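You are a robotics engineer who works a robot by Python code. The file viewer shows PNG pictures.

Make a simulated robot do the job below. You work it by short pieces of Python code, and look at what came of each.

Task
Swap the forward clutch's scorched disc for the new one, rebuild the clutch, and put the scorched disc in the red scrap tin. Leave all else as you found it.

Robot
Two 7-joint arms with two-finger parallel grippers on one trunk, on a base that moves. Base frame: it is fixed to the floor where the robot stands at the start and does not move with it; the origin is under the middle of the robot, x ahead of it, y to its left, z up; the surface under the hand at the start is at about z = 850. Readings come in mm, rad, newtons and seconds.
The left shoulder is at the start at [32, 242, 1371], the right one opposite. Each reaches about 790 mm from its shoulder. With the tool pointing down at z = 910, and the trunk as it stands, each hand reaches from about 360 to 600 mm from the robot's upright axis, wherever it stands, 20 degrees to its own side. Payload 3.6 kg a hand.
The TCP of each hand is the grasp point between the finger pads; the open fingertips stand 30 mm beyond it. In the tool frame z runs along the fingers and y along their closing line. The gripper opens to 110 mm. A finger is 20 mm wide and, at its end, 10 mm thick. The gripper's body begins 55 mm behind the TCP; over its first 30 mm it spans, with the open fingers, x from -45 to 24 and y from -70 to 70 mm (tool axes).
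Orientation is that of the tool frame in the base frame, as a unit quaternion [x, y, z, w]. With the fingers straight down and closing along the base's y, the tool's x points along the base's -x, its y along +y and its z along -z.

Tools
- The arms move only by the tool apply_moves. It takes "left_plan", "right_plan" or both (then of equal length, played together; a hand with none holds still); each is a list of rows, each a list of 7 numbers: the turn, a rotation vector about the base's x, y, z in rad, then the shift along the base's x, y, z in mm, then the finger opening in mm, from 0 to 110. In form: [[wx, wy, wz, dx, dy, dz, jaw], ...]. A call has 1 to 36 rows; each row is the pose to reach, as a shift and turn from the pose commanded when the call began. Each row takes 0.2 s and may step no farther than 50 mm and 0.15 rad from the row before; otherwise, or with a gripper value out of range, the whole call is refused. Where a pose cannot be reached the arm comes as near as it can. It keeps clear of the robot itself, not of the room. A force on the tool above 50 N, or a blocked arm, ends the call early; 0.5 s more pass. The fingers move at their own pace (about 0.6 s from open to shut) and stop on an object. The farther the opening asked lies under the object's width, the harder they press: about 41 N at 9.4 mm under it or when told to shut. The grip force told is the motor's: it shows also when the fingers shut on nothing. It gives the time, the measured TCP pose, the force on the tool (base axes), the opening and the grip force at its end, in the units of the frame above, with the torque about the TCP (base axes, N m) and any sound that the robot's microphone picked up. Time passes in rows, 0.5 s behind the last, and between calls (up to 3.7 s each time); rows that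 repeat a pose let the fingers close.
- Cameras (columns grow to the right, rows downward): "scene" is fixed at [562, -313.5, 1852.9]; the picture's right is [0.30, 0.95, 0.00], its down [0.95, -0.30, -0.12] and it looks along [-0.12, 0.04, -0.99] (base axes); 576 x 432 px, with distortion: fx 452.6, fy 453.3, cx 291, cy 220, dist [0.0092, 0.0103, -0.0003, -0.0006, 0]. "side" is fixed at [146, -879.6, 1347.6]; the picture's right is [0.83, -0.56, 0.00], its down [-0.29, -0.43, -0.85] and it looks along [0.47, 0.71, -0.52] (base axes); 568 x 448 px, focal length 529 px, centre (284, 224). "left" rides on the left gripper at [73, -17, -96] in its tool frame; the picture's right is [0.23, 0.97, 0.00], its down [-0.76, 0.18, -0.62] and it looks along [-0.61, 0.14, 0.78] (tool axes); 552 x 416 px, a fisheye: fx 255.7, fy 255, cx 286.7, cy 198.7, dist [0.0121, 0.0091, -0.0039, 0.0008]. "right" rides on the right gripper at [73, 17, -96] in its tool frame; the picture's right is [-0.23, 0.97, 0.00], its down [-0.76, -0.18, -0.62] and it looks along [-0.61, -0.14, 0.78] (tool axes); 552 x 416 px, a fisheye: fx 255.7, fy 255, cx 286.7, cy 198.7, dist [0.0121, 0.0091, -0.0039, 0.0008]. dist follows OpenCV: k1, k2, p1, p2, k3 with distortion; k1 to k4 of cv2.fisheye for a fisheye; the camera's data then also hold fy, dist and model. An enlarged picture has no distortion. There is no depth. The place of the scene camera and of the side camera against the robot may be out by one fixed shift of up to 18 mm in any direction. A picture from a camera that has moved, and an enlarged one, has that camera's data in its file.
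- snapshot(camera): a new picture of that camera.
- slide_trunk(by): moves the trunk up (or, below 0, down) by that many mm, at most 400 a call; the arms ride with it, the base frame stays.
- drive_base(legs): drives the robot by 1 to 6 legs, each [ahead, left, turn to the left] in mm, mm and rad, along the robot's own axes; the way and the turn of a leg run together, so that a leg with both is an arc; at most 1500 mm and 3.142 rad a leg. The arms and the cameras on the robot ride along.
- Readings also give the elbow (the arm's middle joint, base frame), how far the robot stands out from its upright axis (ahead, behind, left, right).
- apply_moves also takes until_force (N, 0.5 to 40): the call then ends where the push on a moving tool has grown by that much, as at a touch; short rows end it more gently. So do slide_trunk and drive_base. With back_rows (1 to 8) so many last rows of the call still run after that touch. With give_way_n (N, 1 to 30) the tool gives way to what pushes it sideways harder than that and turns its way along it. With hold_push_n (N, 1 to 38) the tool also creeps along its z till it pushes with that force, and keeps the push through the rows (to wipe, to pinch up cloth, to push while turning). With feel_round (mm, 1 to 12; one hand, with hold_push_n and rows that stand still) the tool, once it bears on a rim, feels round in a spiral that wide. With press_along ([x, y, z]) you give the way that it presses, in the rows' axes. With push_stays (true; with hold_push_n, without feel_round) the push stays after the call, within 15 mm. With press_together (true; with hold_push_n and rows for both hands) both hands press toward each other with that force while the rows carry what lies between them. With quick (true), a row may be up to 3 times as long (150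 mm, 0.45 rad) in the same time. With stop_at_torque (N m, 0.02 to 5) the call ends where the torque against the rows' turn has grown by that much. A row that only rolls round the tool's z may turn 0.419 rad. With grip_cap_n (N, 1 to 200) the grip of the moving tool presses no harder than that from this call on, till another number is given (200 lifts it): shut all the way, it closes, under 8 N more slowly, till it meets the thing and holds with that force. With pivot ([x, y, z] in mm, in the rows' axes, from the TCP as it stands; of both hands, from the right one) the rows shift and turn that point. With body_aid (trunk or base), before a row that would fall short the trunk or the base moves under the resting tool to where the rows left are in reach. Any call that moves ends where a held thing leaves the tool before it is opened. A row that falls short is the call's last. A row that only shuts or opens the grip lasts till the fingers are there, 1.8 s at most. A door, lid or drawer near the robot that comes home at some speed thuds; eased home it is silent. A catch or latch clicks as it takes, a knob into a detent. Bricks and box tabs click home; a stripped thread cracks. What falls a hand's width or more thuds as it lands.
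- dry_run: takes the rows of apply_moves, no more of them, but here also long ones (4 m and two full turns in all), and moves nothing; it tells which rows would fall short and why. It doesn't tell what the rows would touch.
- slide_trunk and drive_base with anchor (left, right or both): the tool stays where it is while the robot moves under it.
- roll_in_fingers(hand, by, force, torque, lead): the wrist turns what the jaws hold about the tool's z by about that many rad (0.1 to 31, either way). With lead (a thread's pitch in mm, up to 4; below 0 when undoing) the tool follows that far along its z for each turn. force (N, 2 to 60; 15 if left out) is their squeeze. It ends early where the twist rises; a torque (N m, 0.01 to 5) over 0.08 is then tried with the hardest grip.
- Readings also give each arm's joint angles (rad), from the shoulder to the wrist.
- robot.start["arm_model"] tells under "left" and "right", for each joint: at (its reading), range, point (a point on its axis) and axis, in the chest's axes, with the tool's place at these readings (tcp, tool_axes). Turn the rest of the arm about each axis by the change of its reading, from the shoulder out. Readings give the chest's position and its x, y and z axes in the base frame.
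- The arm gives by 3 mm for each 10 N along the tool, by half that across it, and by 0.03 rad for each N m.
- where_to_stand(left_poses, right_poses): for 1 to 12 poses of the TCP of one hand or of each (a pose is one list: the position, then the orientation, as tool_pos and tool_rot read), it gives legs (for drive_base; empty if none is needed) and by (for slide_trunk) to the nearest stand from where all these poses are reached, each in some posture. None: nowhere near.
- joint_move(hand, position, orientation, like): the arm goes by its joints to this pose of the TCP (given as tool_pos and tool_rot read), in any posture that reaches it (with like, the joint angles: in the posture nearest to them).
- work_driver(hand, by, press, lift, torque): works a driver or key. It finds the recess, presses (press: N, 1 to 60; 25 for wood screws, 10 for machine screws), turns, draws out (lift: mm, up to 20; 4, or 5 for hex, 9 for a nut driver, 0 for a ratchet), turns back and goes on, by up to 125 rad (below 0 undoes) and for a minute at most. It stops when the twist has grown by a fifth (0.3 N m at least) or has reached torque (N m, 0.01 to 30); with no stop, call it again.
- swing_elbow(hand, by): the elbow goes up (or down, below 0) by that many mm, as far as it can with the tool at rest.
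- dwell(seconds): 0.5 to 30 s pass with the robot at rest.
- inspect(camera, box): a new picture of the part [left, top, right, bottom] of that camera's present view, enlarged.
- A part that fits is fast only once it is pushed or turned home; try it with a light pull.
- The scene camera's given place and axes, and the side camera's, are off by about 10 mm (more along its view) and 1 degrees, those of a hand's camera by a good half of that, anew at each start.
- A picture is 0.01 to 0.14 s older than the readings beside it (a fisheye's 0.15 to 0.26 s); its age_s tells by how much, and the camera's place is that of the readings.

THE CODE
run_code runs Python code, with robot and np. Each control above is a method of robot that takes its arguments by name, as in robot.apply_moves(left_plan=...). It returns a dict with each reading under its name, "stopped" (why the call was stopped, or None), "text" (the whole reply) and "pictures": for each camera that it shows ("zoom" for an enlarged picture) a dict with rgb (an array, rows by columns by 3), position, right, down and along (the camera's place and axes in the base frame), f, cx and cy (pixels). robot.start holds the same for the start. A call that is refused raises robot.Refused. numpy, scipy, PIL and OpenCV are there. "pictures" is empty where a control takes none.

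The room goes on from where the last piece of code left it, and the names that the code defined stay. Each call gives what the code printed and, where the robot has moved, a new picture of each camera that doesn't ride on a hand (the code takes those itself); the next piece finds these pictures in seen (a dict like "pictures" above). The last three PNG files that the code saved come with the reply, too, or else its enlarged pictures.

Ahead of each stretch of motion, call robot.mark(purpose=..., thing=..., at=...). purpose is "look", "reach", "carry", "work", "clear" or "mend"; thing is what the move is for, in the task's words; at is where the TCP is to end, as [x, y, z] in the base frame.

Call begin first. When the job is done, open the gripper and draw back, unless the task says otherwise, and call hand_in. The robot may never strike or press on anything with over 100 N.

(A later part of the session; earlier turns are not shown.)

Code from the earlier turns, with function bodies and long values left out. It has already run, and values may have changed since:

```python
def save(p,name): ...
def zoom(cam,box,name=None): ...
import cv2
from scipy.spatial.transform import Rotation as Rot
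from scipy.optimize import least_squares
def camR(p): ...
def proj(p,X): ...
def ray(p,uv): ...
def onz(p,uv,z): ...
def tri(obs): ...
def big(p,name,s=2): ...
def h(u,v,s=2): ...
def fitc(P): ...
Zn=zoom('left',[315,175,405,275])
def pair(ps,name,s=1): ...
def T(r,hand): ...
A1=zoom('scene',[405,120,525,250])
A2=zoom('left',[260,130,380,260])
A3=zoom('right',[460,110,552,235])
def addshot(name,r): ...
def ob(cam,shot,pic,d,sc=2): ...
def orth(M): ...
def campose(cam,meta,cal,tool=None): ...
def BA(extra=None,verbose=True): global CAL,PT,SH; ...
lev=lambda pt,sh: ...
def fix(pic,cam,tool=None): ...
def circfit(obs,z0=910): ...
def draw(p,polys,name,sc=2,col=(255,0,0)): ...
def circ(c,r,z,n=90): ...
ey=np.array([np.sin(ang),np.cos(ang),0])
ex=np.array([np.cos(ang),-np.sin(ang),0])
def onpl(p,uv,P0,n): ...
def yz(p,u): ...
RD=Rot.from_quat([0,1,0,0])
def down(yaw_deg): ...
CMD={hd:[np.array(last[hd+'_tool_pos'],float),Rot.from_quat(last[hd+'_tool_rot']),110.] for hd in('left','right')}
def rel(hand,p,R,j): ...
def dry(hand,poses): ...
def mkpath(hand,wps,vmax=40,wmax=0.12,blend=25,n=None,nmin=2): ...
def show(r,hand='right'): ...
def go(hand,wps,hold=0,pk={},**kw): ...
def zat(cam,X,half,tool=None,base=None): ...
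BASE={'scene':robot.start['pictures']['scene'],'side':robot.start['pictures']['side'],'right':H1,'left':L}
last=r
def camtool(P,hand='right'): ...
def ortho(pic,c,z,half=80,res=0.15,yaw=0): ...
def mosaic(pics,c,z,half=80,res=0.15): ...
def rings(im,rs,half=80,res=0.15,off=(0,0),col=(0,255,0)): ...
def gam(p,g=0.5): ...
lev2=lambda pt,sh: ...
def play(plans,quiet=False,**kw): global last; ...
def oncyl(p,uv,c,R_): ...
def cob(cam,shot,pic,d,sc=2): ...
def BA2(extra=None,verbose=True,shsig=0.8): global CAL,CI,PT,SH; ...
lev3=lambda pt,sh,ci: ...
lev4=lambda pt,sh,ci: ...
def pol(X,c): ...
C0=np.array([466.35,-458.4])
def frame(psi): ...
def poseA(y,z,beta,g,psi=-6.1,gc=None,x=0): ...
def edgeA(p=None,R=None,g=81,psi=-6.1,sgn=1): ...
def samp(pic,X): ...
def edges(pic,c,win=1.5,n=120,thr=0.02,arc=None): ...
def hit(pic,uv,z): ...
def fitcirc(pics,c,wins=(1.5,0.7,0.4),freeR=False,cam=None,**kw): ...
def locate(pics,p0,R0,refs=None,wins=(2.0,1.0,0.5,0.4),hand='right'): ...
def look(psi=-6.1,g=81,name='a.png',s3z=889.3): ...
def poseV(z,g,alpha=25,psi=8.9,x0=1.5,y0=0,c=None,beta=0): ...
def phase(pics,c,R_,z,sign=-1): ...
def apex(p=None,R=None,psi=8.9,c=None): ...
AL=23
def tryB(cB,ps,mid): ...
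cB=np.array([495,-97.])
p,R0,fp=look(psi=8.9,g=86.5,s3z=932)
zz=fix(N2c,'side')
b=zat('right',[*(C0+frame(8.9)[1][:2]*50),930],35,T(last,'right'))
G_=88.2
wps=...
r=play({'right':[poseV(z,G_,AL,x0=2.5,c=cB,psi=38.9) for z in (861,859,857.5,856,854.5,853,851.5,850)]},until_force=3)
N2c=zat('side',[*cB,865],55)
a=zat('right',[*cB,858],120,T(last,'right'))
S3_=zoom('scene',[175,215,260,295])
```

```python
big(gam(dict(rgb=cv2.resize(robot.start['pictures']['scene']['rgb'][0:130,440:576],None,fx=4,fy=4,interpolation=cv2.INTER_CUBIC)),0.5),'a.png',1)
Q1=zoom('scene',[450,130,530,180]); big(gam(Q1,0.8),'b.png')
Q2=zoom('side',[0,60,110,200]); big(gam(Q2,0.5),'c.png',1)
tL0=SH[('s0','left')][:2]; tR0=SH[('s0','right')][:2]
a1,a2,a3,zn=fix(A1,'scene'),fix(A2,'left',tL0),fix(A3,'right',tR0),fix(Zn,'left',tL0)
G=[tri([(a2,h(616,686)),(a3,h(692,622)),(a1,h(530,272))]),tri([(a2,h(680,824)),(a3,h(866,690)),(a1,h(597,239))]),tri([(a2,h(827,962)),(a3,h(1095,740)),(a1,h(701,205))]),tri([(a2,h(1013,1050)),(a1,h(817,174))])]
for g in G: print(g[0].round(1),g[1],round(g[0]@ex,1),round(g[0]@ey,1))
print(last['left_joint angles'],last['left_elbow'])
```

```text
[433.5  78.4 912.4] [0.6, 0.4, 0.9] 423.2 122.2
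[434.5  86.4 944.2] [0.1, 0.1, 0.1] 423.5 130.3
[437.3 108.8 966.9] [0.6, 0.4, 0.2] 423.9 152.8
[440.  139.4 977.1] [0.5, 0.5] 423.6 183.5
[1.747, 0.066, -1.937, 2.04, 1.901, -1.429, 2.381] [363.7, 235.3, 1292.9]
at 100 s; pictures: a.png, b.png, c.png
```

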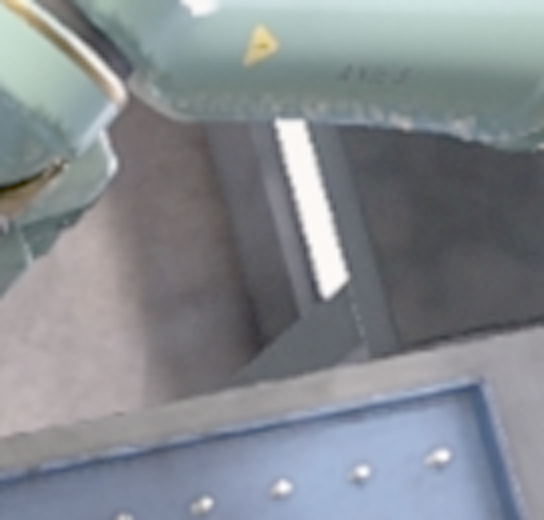

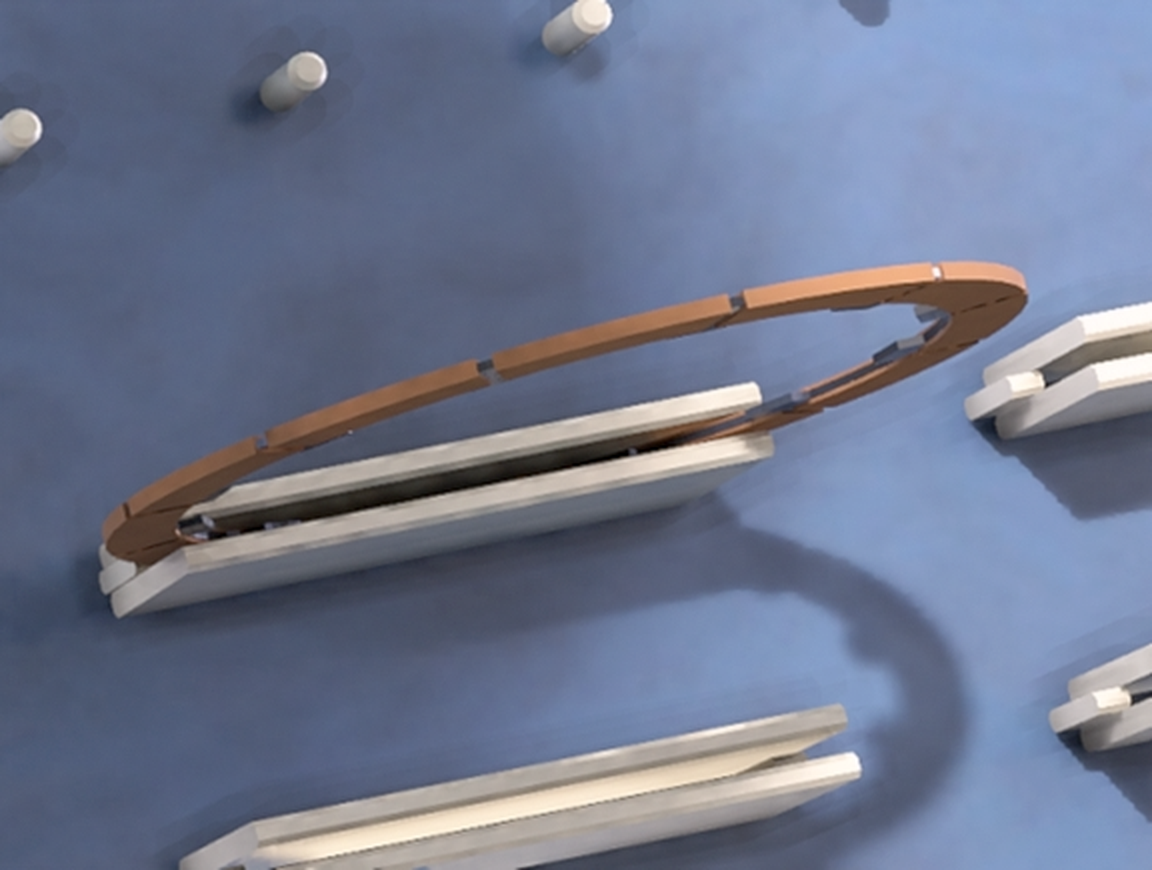

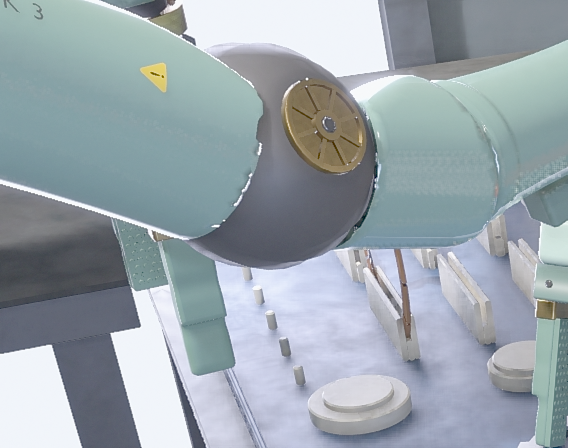

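```python
CMD['left']=[np.array([283.9,-23.3,997.2]),Rot.from_quat([0.001,1,0,0]),110.]
TOP=423.6*ex+184.0*ey
def Lpose(psi0,cen,theta,frac=1.0,g=0):
    # disc centre at cen; hand pitched by frac*90 deg and yawed so that it points along theta
    R=Rot.from_euler('z',(theta+5.85)*frac,degrees=True)*Rot.from_rotvec(-np.radians(90*frac)*ey)*down(psi0)
    return (np.array(cen,float)-R.apply([0,0,78.5]),R,g)
for psi0 in (-95.85,84.15):
    for th in (-36,-66):
        print(psi0,th)
        cen=np.array([470,-40,1000.]); c0=np.r_[TOP[:2],975]
        dry('left',[([350,50,1035],down(psi0/2),60),([*TOP[:2],1030],down(psi0),30),([*TOP[:2],995],down(psi0),30),([*TOP[:2],1050],down(psi0),0)]+[Lpose(psi0,c0+(cen-c0)*f,th,f) for f in (0.25,0.5,0.75,1)])
```

```text
-95.85 -36
every row is in reach
-95.85 -66
every row is in reach
84.15 -36
left hand would fall short: row 5, 6, 7, 8 (row 5: joint 3, 7 at its end (1 is at the shoulder); short by 21.0 mm and 0.227 rad; another posture of the arm reaches the last pose; with body_aid the robot looks for a place from which the rows are in reach)
84.15 -66
left hand would fall short: row 5, 6, 7, 8 (row 5: joint 3, 7 at its end (1 is at the shoulder); short by 15.0 mm and 0.175 rad; another posture of the arm reaches the last pose; with body_aid the robot looks for a place from which the rows are in reach)
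at 100 s; pictures: scene, side
```

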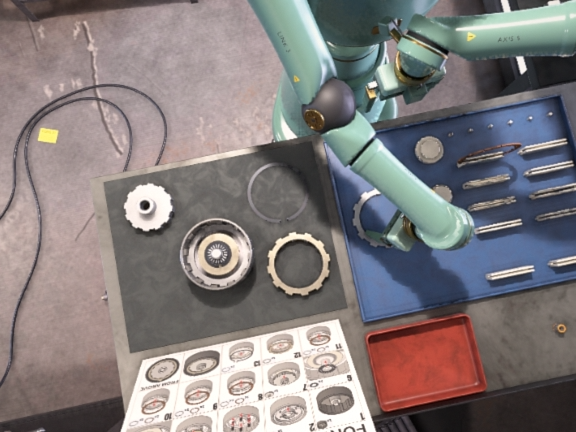

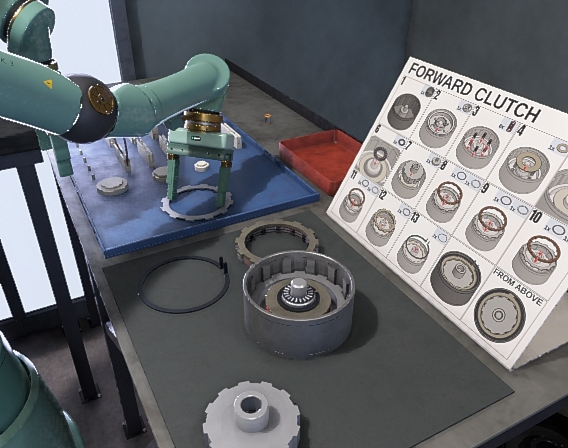

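```python
def both(wl,wr,n=None,hold=0,pkl={},pkr={},**kw):
    n=n or max(len(mkpath('left',wl,**pkl)),len(mkpath('right',wr,**pkr)))
    a,b=mkpath('left',wl,n=n,**pkl),mkpath('right',wr,n=n,**pkr)
    return play({'left':a+[a[-1]]*hold,'right':b+[b[-1]]*hold},**kw)
robot.mark(purpose='clear',thing="scorched disc with the steel plate on it",at=[480,-70,1065])
pp,RR,_=CMD['right']
r=play({'right':[(pp,RR,72),(pp+[0,0,8],RR,70)]},grip_cap_n=200,quiet=True)
robot.mark(purpose='reach',thing="new disc",at=[*TOP[:2],995])
HC=np.array([478,-68,990.]); PSL=-95.85
r=both([([345,45,1030],down(-40),70),([*TOP[:2],1036],down(PSL),30),([*TOP[:2],1022],down(PSL),26)],[(pp+[0,0,40],RR,68),([*HC[:2],1068],down(-6.1),66)],pkl=dict(vmax=35,wmax=0.13,blend=15),pkr=dict(vmax=35,blend=15),hold=1)
BASE['left']=robot.snapshot(camera='left')['pictures']['left']
U1=zat('left',[*TOP[:2],965],70,T(r,'left')); u1=fix(U1,'left',T(r,'left'))
a_=np.radians(np.arange(0,360,3)); ringm=lambda du:np.outer(62.2*np.cos(a_),ey)+np.outer(62.2*np.sin(a_),[0,0,1])+np.r_[TOP[:2],916]+ex*du
draw(gam(u1,0.8),[ringm(0)],'a.png'); print(r['left_joint angles'],r['left_elbow'])
```

```text
t 105.8 left pos [ 439.4  141.  1022. ] err [-0.7  1.1  0. ] [ 0.08 -0.09  0.17] F [0.1, 0.6, -0.4] M [0.0, 0.02, -0.01] gap 26.1 gf 0.0 STOP: None []
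t 105.8 right pos [ 478.9  -66.7 1067.2] err [ 0.9  1.3 -0.8] [0.01 0.23 0.03] F [0.2, 0.2, 0.2] M [0.0, 0.0, 0.0] gap 66.1 gf 0.1 STOP: None []
[1.56, 0.625, -1.655, 1.855, 2.002, -1.759, 0.113] [316.2, 397.4, 1247.7]
at 106 s; pictures: scene, side, a.png
```

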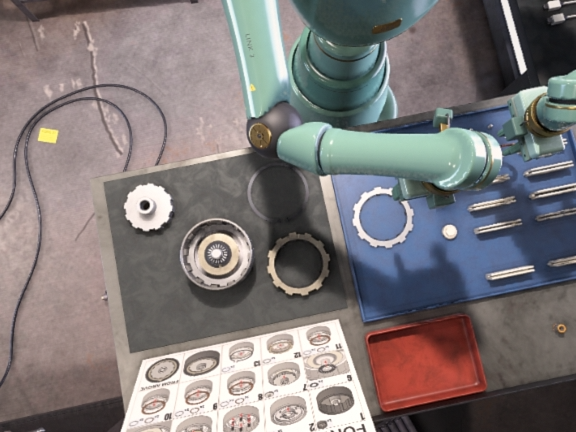

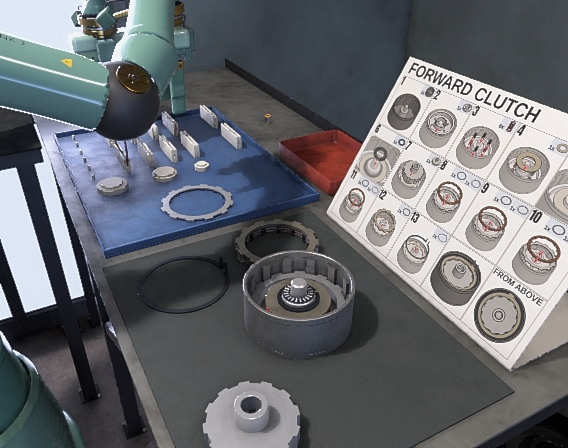

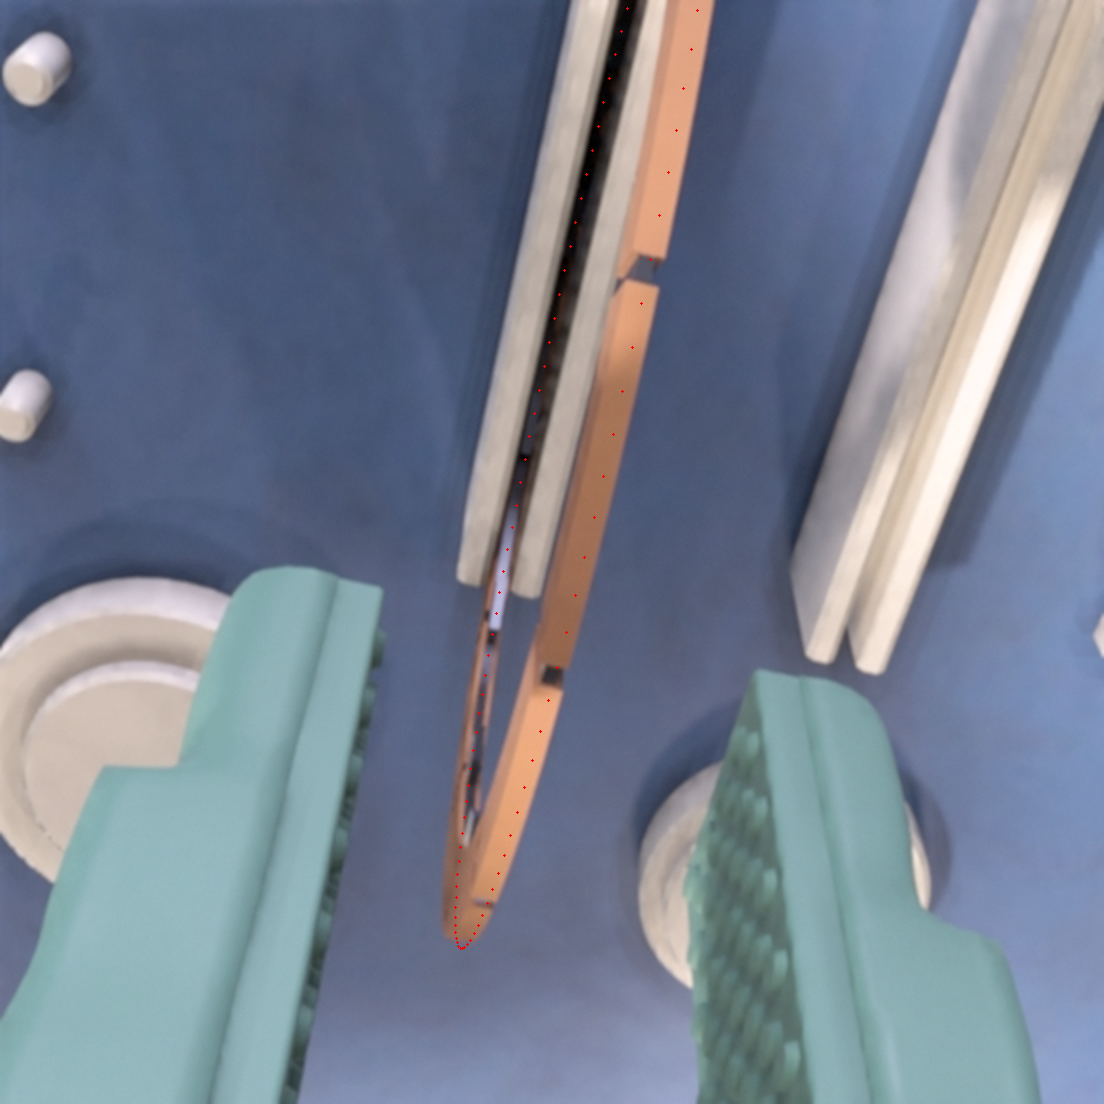

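```python
RL=down(PSL); TP=np.r_[TOP[:2]+[0.3,0],0]
r=play({'left':[(TP+[0,0,z],RL,j) for z,j in ((1013,24),(1003,20),(996,16),(995.5,8),(995.5,0))]},grip_cap_n=20)
robot.mark(purpose='carry',thing="new disc",at=list(Lpose(PSL,HC,-36)[0]))
r=play({'left':[(TP+[0,0,z],RL,0) for z in (998,1003,1008,1013,1018,1023,1028,1033,1038)]},until_force=8)
U2=zat('left',[*TOP[:2],985],85,T(r,'left')); big(gam(U2,0.8),'a.png',1)
```

```text
t 107.8 left pos [439.8 139.2 996.5] err [-0.6 -0.7  1. ] [0.09 0.24 0.1 ] F [-0.5, -0.5, -0.8] M [0.01, 0.0, 0.0] gap 1.9 gf 23.9 STOP: None []
t 109.9 left pos [ 440.4  139.6 1037.6] err [-0.  -0.3 -0.4] [0.09 0.24 0.1 ] F [0.2, 0.3, -0.3] M [0.02, 0.01, -0.04] gap 1.9 gf 23.2 STOP: None []
at 110 s; pictures: scene, side, a.png
```

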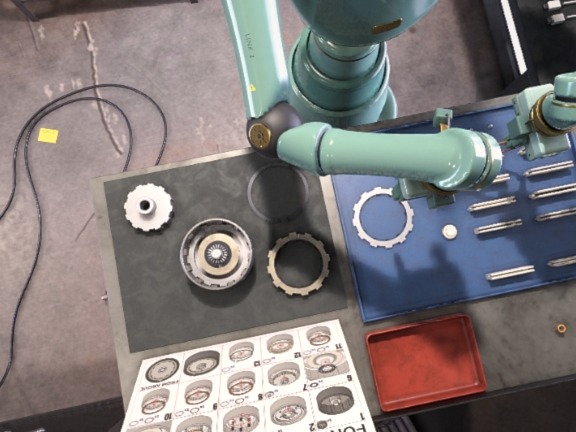

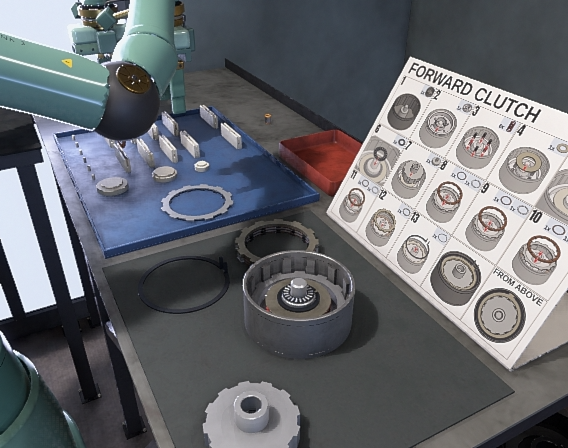

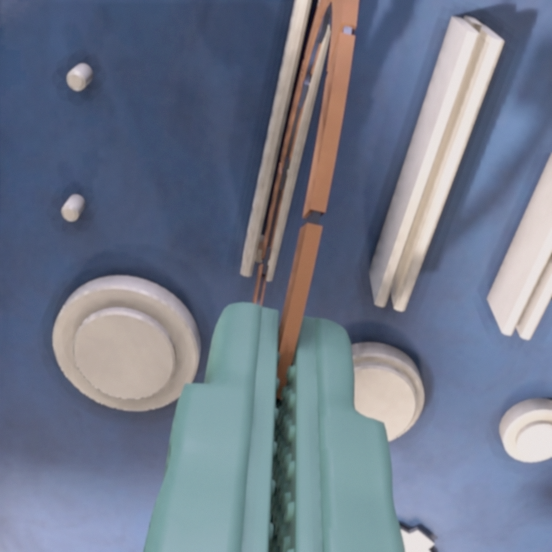

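```python
c0=CMD['left'][0]-[0,0,78.5]
wl=[Lpose(PSL,c0+(HC-c0)*f+[0,0,14*np.sin(np.pi*min(1,f*1.5))],-36,g_) for f,g_ in ((0.08,0.1),(0.25,0.32),(0.5,0.6),(0.75,0.84),(1,1))]
ps=mkpath('left',wl,vmax=35,wmax=0.12,blend=12); print(len(ps)); dry('left',ps)
r=play({'left':ps+[ps[-1]]})
print(r['left_joint angles'],r['left_elbow'])
```

```text
18
every row is in reach
t 114.0 left pos [414.9 -22.3 991.6] err [ 0.4 -0.4  1.6] [-0.  0. -0.] F [-0.4, 0.4, -0.9] M [0.03, 0.01, -0.02] gap 1.9 gf 23.0 STOP: None []
[1.044, 0.468, -1.934, 1.958, -0.569, -1.316, 0.709] [281.1, 358.6, 1098.0]
at 114 s; pictures: scene, side
```

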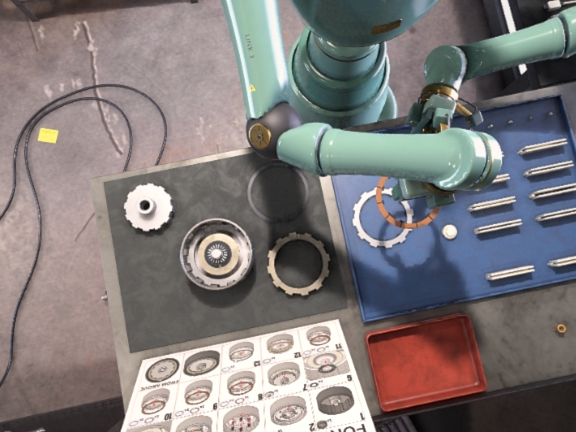

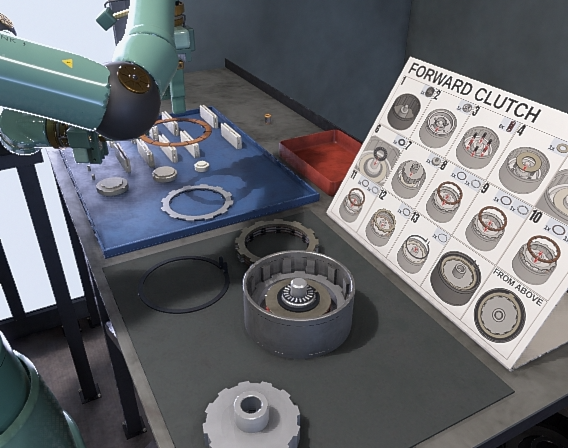

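```python
V1=zat('right',HC,85,T(last,'right')); tv=camtool(V1); print(tv[0].round(1),CMD['right'][0])
tv=((tv[0]+CMD['right'][0]+np.array(last['right_tool_pos']))/3,tv[1])
v1=fix(V1,'right',tv)
co=fitcirc([v1],[*HC[:2],HC[2]+1.25,62.2],wins=(4,2,1,0.5),freeR=True); print(co)
draw(gam(v1,0.8),[circ(co[0][:2],co[0][3],co[0][2])],'a.png')
V2=zat('side',HC,60); draw(gam(fix(V2,'side'),0.8),[circ(co[0][:2],62.2,co[0][2])],'b.png')
```

```text
[ 478.2  -68.1 1068.1] [ 478.  -68. 1068.]
(array([478.71172945, -68.51686687, 991.25      ,  62.32287349]), 11, 0.03805882330786403)
at 114 s; pictures: a.png, b.png
```

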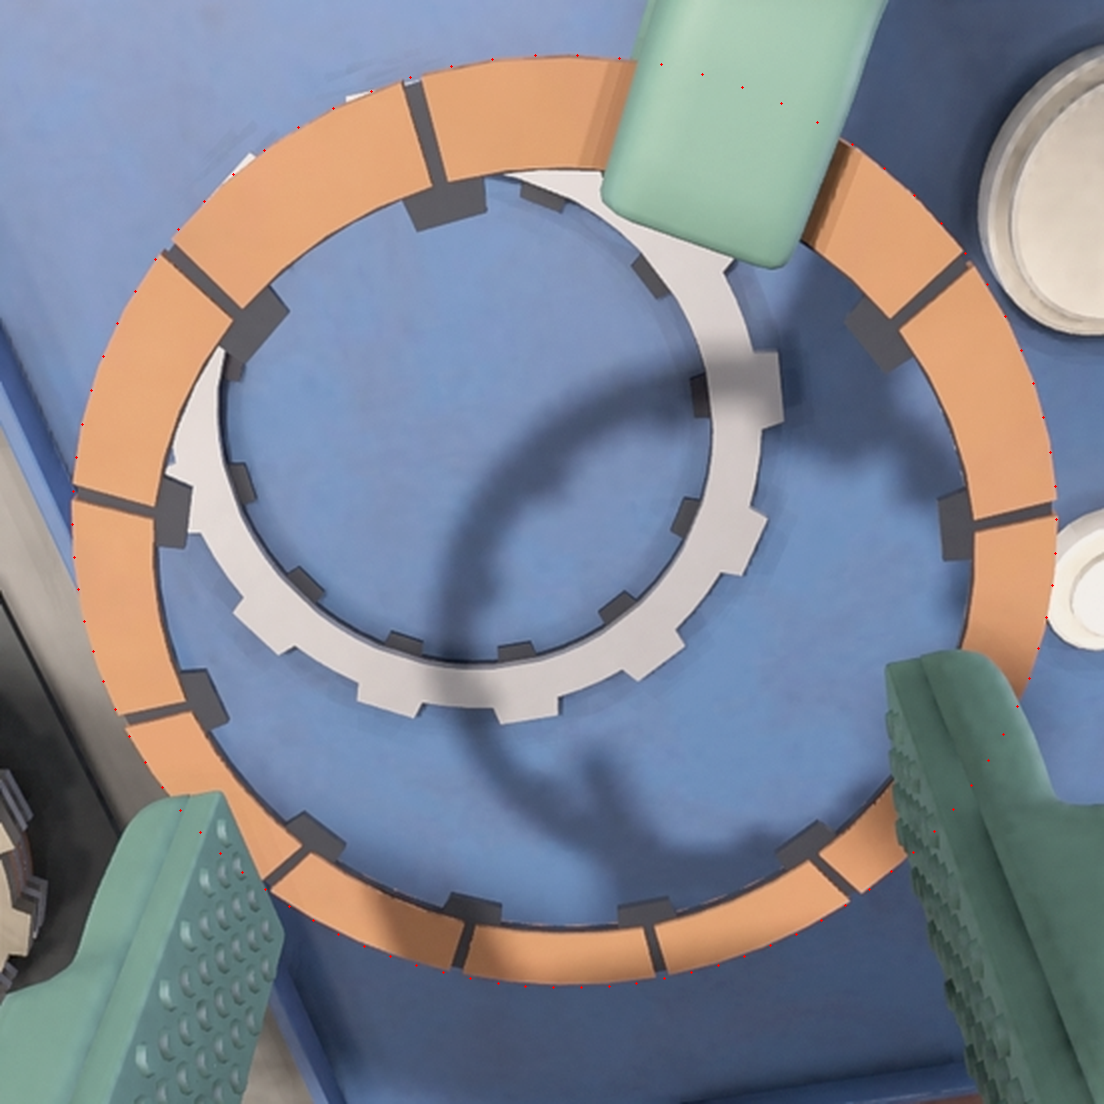

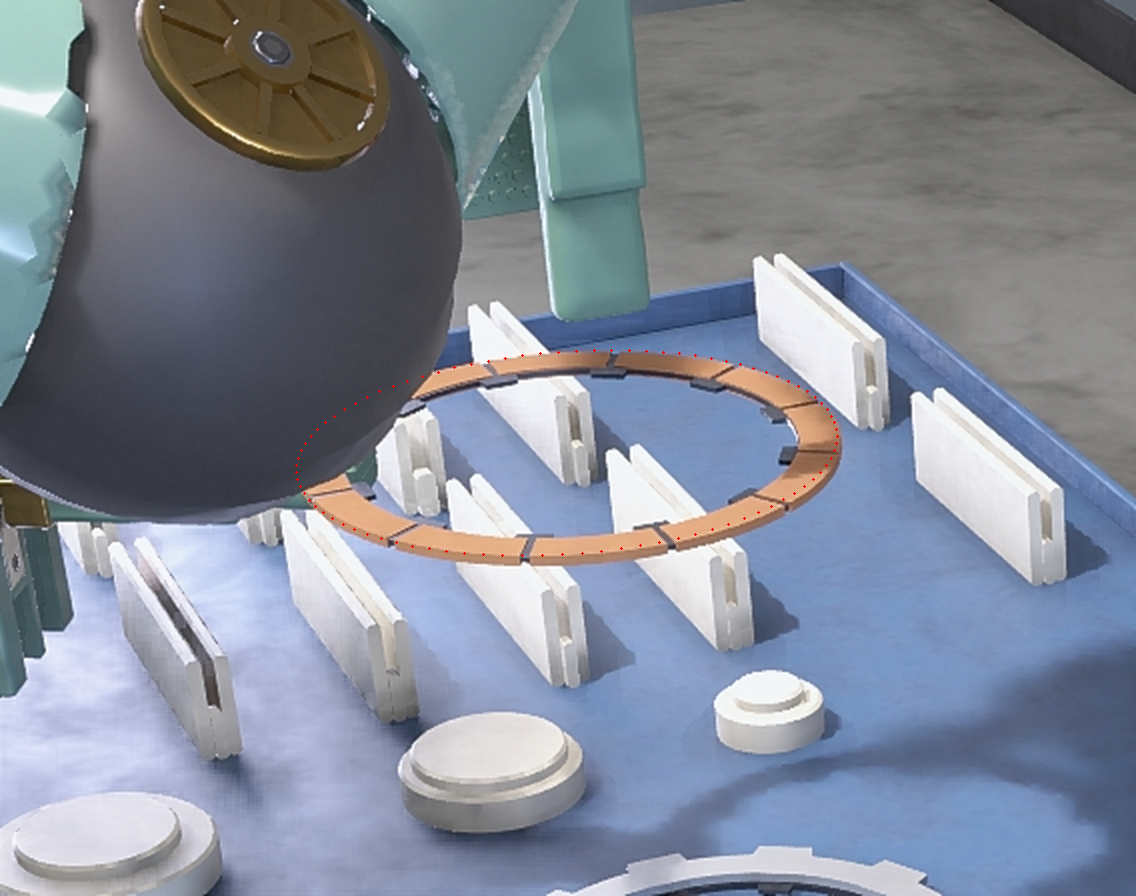

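```python
def ringpose(pic,feats,c0,ph0):
    # feats: list of (uv2x, R, dz, dang)
    U=np.array([h(*f[0]) for f in feats]); P=np.array([onz(pic,u,c0[2]) for u in U])
    ang=np.degrees(np.arctan2(P[:,1]-c0[1],P[:,0]-c0[0])); k=np.round((ang-np.array([f[3] for f in feats])-ph0)/30)
    def model(x):
        a=np.radians(x[5]+30*k+np.array([f[3] for f in feats])); Rr=np.array([f[1] for f in feats])
        return Rot.from_rotvec([x[3],x[4],0]).apply(np.c_[Rr*np.cos(a),Rr*np.sin(a),[f[2] for f in feats]])+x[:3]
    so=least_squares(lambda x:(proj(pic,model(x))-U).ravel(),[*c0,0,0,ph0],loss='soft_l1')
    x=so.x.copy(); x[3:5]=np.degrees(x[3:5]); return x.round(2),round(float(np.abs(so.fun).mean()),2)
fi=[(439,182),(235,313),(154,510),(188,707),(305,850),(470,924),(651,926),(817,855),(975,523),(899,324)]
fo=[(412,83),(167,250),(75,493),(125,722),(268,887),(458,967),(661,974),(855,898),(1054,509),(967,257)]
dp,e=ringpose(v1,[(u,52.25,0,0) for u in fi]+[(u,62.15,0,0) for u in fo],[478.7,-68.5,991.2],-6); print(dp,e)
robot.mark(purpose='reach',thing="new disc",at=[dp[0],dp[1],dp[2]+26.5])
RD_=Rot.from_rotvec(np.radians([dp[3],dp[4],0]))*down(dp[5])
tgt=dp[:3]+RD_.apply([0,0,3.3-30])
r=go('right',[(tgt,RD_,68)],pk=dict(vmax=20),hold=2)
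```

```text
[ 4.7871e+02 -6.8440e+01  9.9168e+02  4.0000e-01  1.0500e+00 -4.1000e+00] 0.87
t 115.3 right pos [ 479.8  -67.5 1018.4] err [0.6 1.1 0. ] [-0.36  0.1  -0.25] F [0.3, 1.2, 0.0] M [-0.01, -0.01, 0.0] gap 68.3 gf 0.1 STOP: None []
at 115 s; pictures: scene, side
```

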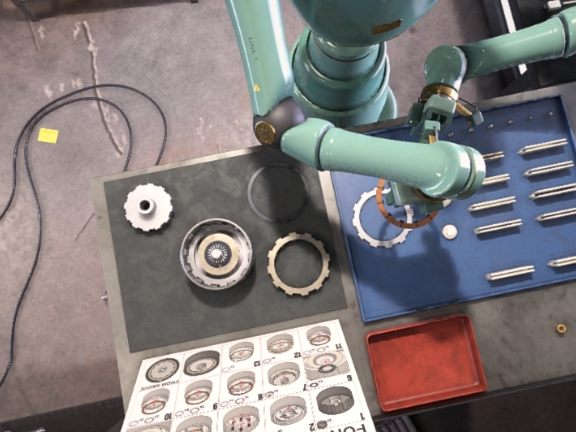

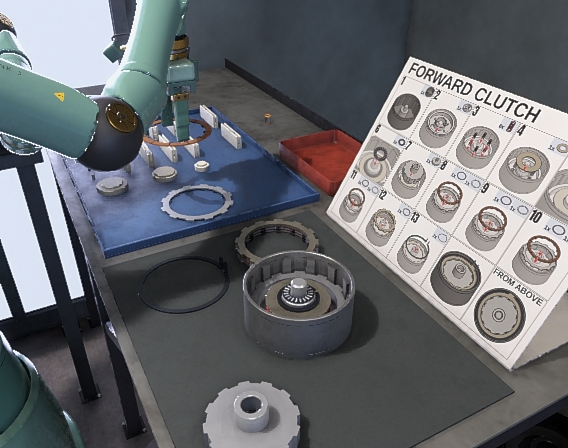

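```python
V3=zat('right',dp[:3],125,T(last,'right')); tv=(CMD['right'][0],camtool(V3)[1]); v3=fix(V3,'right',tv)
draw(gam(v3,0.8),[circ(dp[:2],62.15,dp[2]),circ(dp[:2],52.25,dp[2])],'a.png')
V2=zat('side',dp[:3],45); big(gam(V2,0.8),'b.png')
```

```text
at 115 s; pictures: a.png, b.png
```

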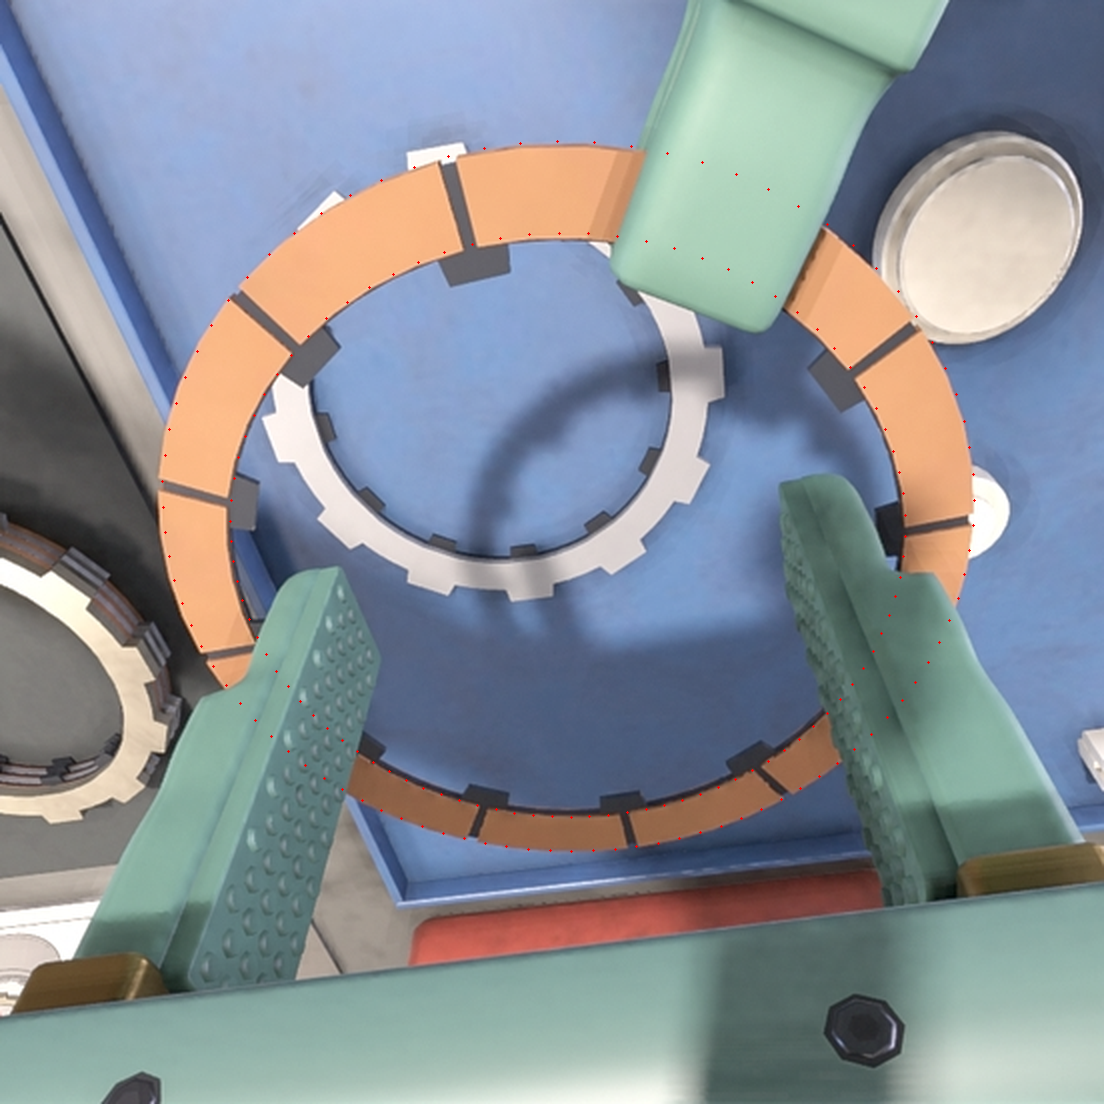

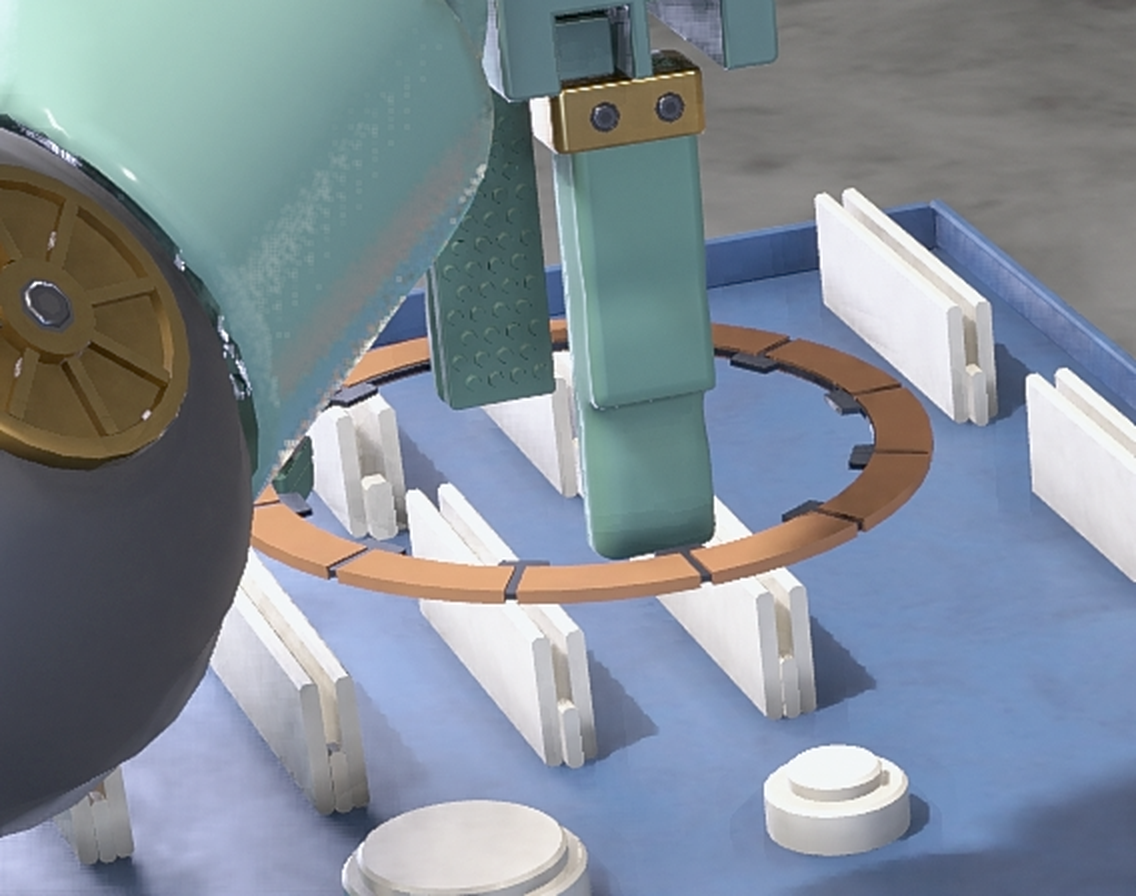

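```python
fi=[(467,249),(296,349),(229,502),(255,650),(482,811),(627,814),(761,769),(904,530),(854,372)]
fo=[(448,162),(235,298),(161,486),(204,657),(474,837),(633,846),(785,797),(969,521),(917,327)]
d2,e=ringpose(v3,[(u,52.25,0,0) for u in fi]+[(u,62.15,0,0) for u in fo],dp[:3],dp[5]); print(d2,e)
print('disc top centre in tool',tv[1].T@(d2[:3]-tv[0]), 'tool rotvec',np.degrees((Rot.from_matrix(tv[1])*RD.inv()).as_rotvec()).round(2))
sd=fix(V2,'side')
d3,e=ringpose(sd,[(u,62.15,0,0) for u in [(331,571),(511,593),(706,573),(862,522),(932,452),(900,386),(790,341)]]+[(u,52.25,0,0) for u in [(362,550),(520,565),(687,551),(821,510),(874,452)]],dp[:3],dp[5]); print(d3,e)
print(proj(sd,[tv[0]+tv[1]@np.array([x,34.9,30]) for x in (9.6,-9.6)])*2)
```

```text
[ 4.7907e+02 -6.8820e+01  9.9229e+02  2.5000e-01  7.6000e-01 -4.2700e+00] 0.9
disc top centre in tool [-0.39890308 -0.18425572 26.08220386] tool rotvec [ 0.    1.13 -4.38]
[ 4.7372e+02 -8.1240e+01  9.9610e+02 -2.8000e-01  1.0600e+00 -3.3900e+00] 0.72
[[451.64804522 405.16809016]
 [553.77199258 387.30917949]]
at 115 s; pictures: none, as the robot has not moved
```

```python
pp,RR,_=CMD['right']
r=play({'right':[(pp,RR,75),(pp,RR,82),(pp,RR,82)]},grip_cap_n=200)
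print(r['left_ft_force'],r.get('right_mean force'))
if r['right_finger_gap']<80:
    robot.mark(purpose='clear',thing="new disc",at=[390,165,1120])
    lp,lR,_=CMD['left']; lz=lR.apply([0,0,1])
    r=play({'left':[(lp,lR,18),(lp-lz*6,lR,20),(lp-lz*20,lR,20),(lp-lz*36,lR,20)]},grip_cap_n=200)
    V4=zat('right',dp[:3],125,T(last,'right')); tv=(CMD['right'][0],camtool(V4)[1]); v4=fix(V4,'right',tv); show(r,'right')
    big(gam(V4,0.8),'a.png')
```

```text
t 116.5 right pos [ 479.7  -67.  1016.9] err [ 0.5  1.6 -1.5] [-0.36  0.21 -0.25] F [-1.2, -0.5, 0.9] M [0.01, 0.05, 0.0] gap 78.4 gf 0.1 STOP: None []
[2.2, -0.6, -0.9] [-0.74, -0.1, 0.39]
t 118.1 left pos [ 3.860e+02 -6.000e-01  9.906e+02] err [0.6 0.1 0.6] [0.1  0.33 0.25] F [0.5, 0.6, -0.4] M [0.02, -0.01, -0.03] gap 19.6 gf 0.1 STOP: None []
t 118.1 right pos [ 479.7  -68.4 1016.4] err [ 0.5  0.2 -2. ] [-0.36  0.1  -0.25] F [0.3, -0.1, -0.5] M [0.03, -0.02, 0.02] gap 78.4 gf 0.2 STOP: None []
at 118 s; pictures: scene, side, a.png
```

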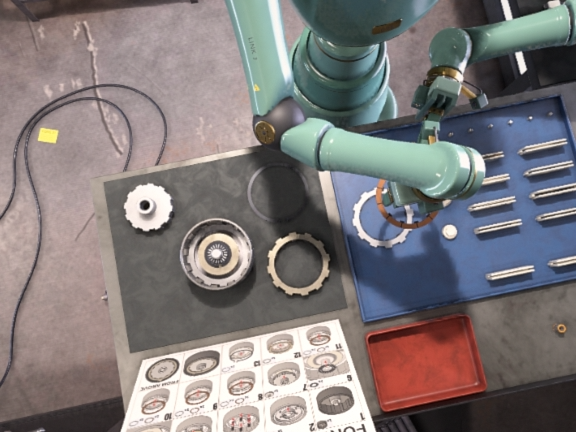

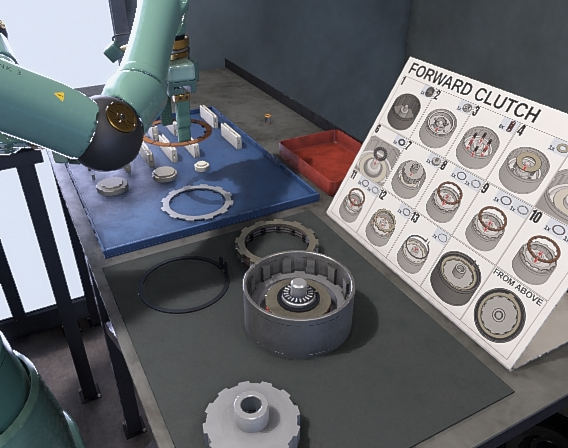

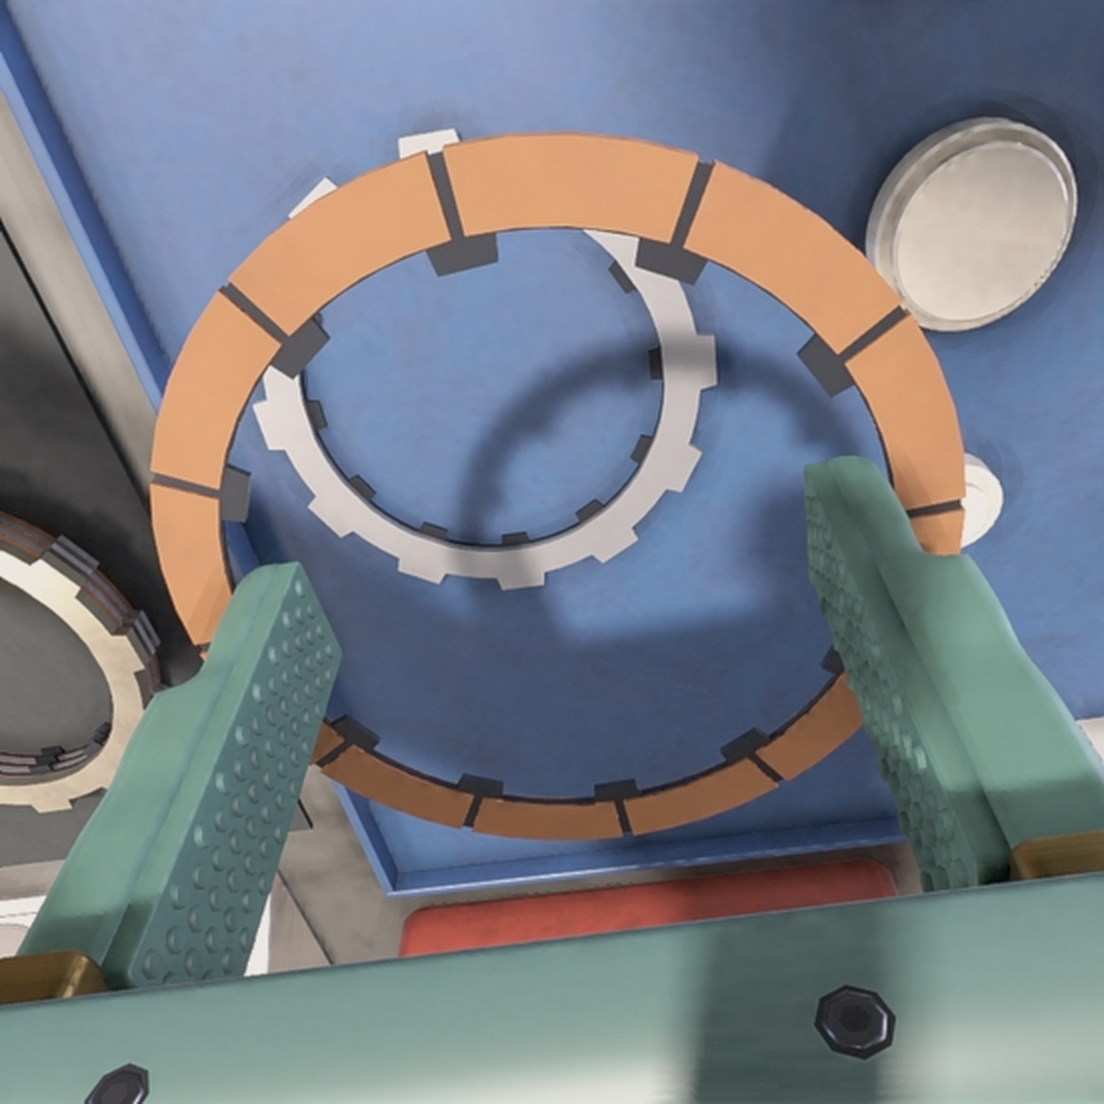

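```python
fi=[(456,238),(676,246),(284,340),(219,493),(349,746),(476,797),(620,800),(753,758),(841,359)]
fo=[(434,153),(707,163),(224,289),(151,478),(320,766),(468,827),(627,835),(778,783),(906,312),(962,505)]
d4,e=ringpose(v4,[(u,52.25,0,0) for u in fi]+[(u,62.15,0,0) for u in fo],dp[:3],dp[5]); print(d4,e)
Rdisc=Rot.from_rotvec(np.radians([d4[3],d4[4],0]))*Rot.from_euler('z',d4[5],degrees=True)
INH=(tv[1].T@(d4[:3]-tv[0]),Rot.from_matrix(tv[1]).inv()*Rdisc); print(INH[0].round(2),np.degrees((RD*INH[1]).as_rotvec()).round(2))
def held(c,z,ph,g,inh=None):
    inh=inh or INH; Rt=Rot.from_euler('z',ph,degrees=True)*inh[1].inv()
    return (np.r_[c,z]-Rt.apply(inh[0]),Rt,g)
robot.mark(purpose='carry',thing="new disc",at=list(held(C0,894,-6.1,82)[0]))
lp,lR,_=CMD['left']
wl=[(lp+[0,60,40],lR,20),([385,170,1120],Rot.from_rotvec(np.radians(30)*np.array([np.sin(np.radians(36)),np.cos(np.radians(36)),0]))*lR,20)]
dry('left',wl)
r=both(wl,[held(np.array([468,-420.]),965,-6.1,82),held(C0,950,-6.1,82),held(C0,930,-6.1,82)],pkl=dict(vmax=35),pkr=dict(vmax=35,blend=12),hold=2)
print(r['left_elbow'],r['right_elbow'])
```

```text
[ 4.7926e+02 -6.8690e+01  9.9160e+02  5.8000e-01  1.0800e+00 -3.5100e+00] 0.77
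[-6.400e-01 -2.000e-02  2.677e+01] [ 0.58 -0.11  0.76]
left hand would fall short: row 2 (row 2: joint 4 at its end (1 is at the shoulder); short by 71.0 mm and 0.262 rad; the last pose is in reach with the trunk moved by 100.0 mm; with body_aid the robot looks for a place from which the rows are in reach)
t 120.8 left pos [ 387.9  114.9 1073.1] err [  2.9 -55.1 -46.9] [ -9.29 -12.23  -0.1 ] F [-0.2, 0.2, 0.6] M [-0.02, 0.0, 0.01] gap 19.6 gf 0.0 STOP: None []
t 120.8 right pos [ 468.9 -364.7  996.1] err [ 3.1 93.3 39.3] [0.37 0.42 0.79] F [0.4, -0.1, -1.8] M [-0.01, 0.01, -0.01] gap 78.4 gf 0.1 STOP: None []
[225.3, 494.2, 1217.9] [209.0, -430.4, 1081.1]
at 121 s; pictures: scene, side
```

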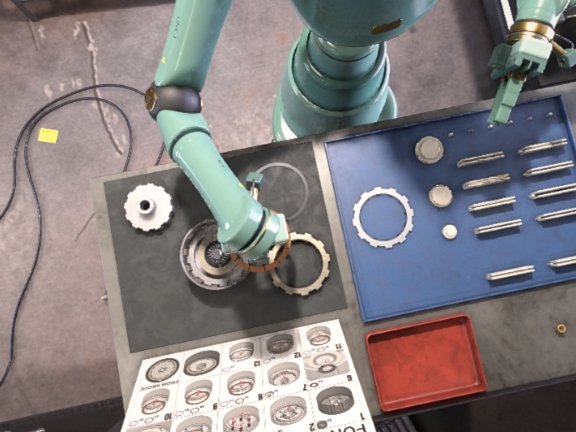

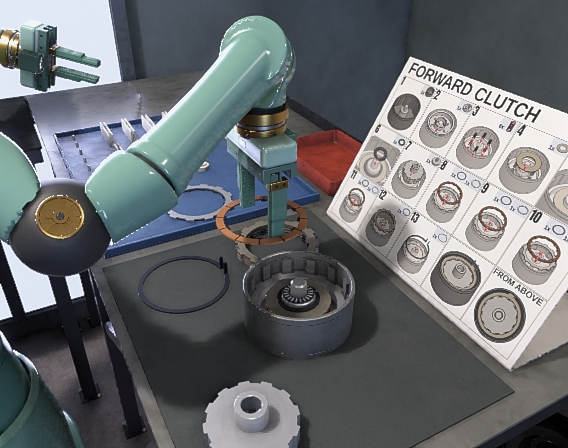

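```python
def where(name='a.png',hs=(110,62)):
    tl=T(last,'right'); a=zat('right',[*C0,900],hs[0],tl); b=zat('right',[*C0,903],hs[1],tl)
    R0=camtool(a)[1]; R0=Rot.concatenate([Rot.from_matrix(R0),Rot.from_matrix(tl[1])]).mean().as_matrix()
    p,n,e=locate([a,b],(camtool(a)[0]+tl[0]+CMD['right'][0])/3,R0)
    print('vision',p.round(2),n,e,'minus cmd',(p-CMD['right'][0]).round(2),'rot err',np.degrees((Rot.from_matrix(R0)*CMD['right'][1].inv()).as_rotvec()).round(2))
    if name: big(gam(a,0.7),name)
    return p,R0,[fix(q,'right',(p,R0)) for q in (a,b)]
p,R0,fp=where()
print('disc centre off',(p+R0@INH[0]-np.r_[C0,0]).round(2))
```

```text
vision [ 466.54 -395.08  983.91] [10, 3, 23, 7] 0.044 minus cmd [ 0.74 62.96 27.14] rot err [0.29 0.48 0.77]
disc centre off [5.2000e-01 6.3100e+01 9.5714e+02]
at 121 s; pictures: a.png
```

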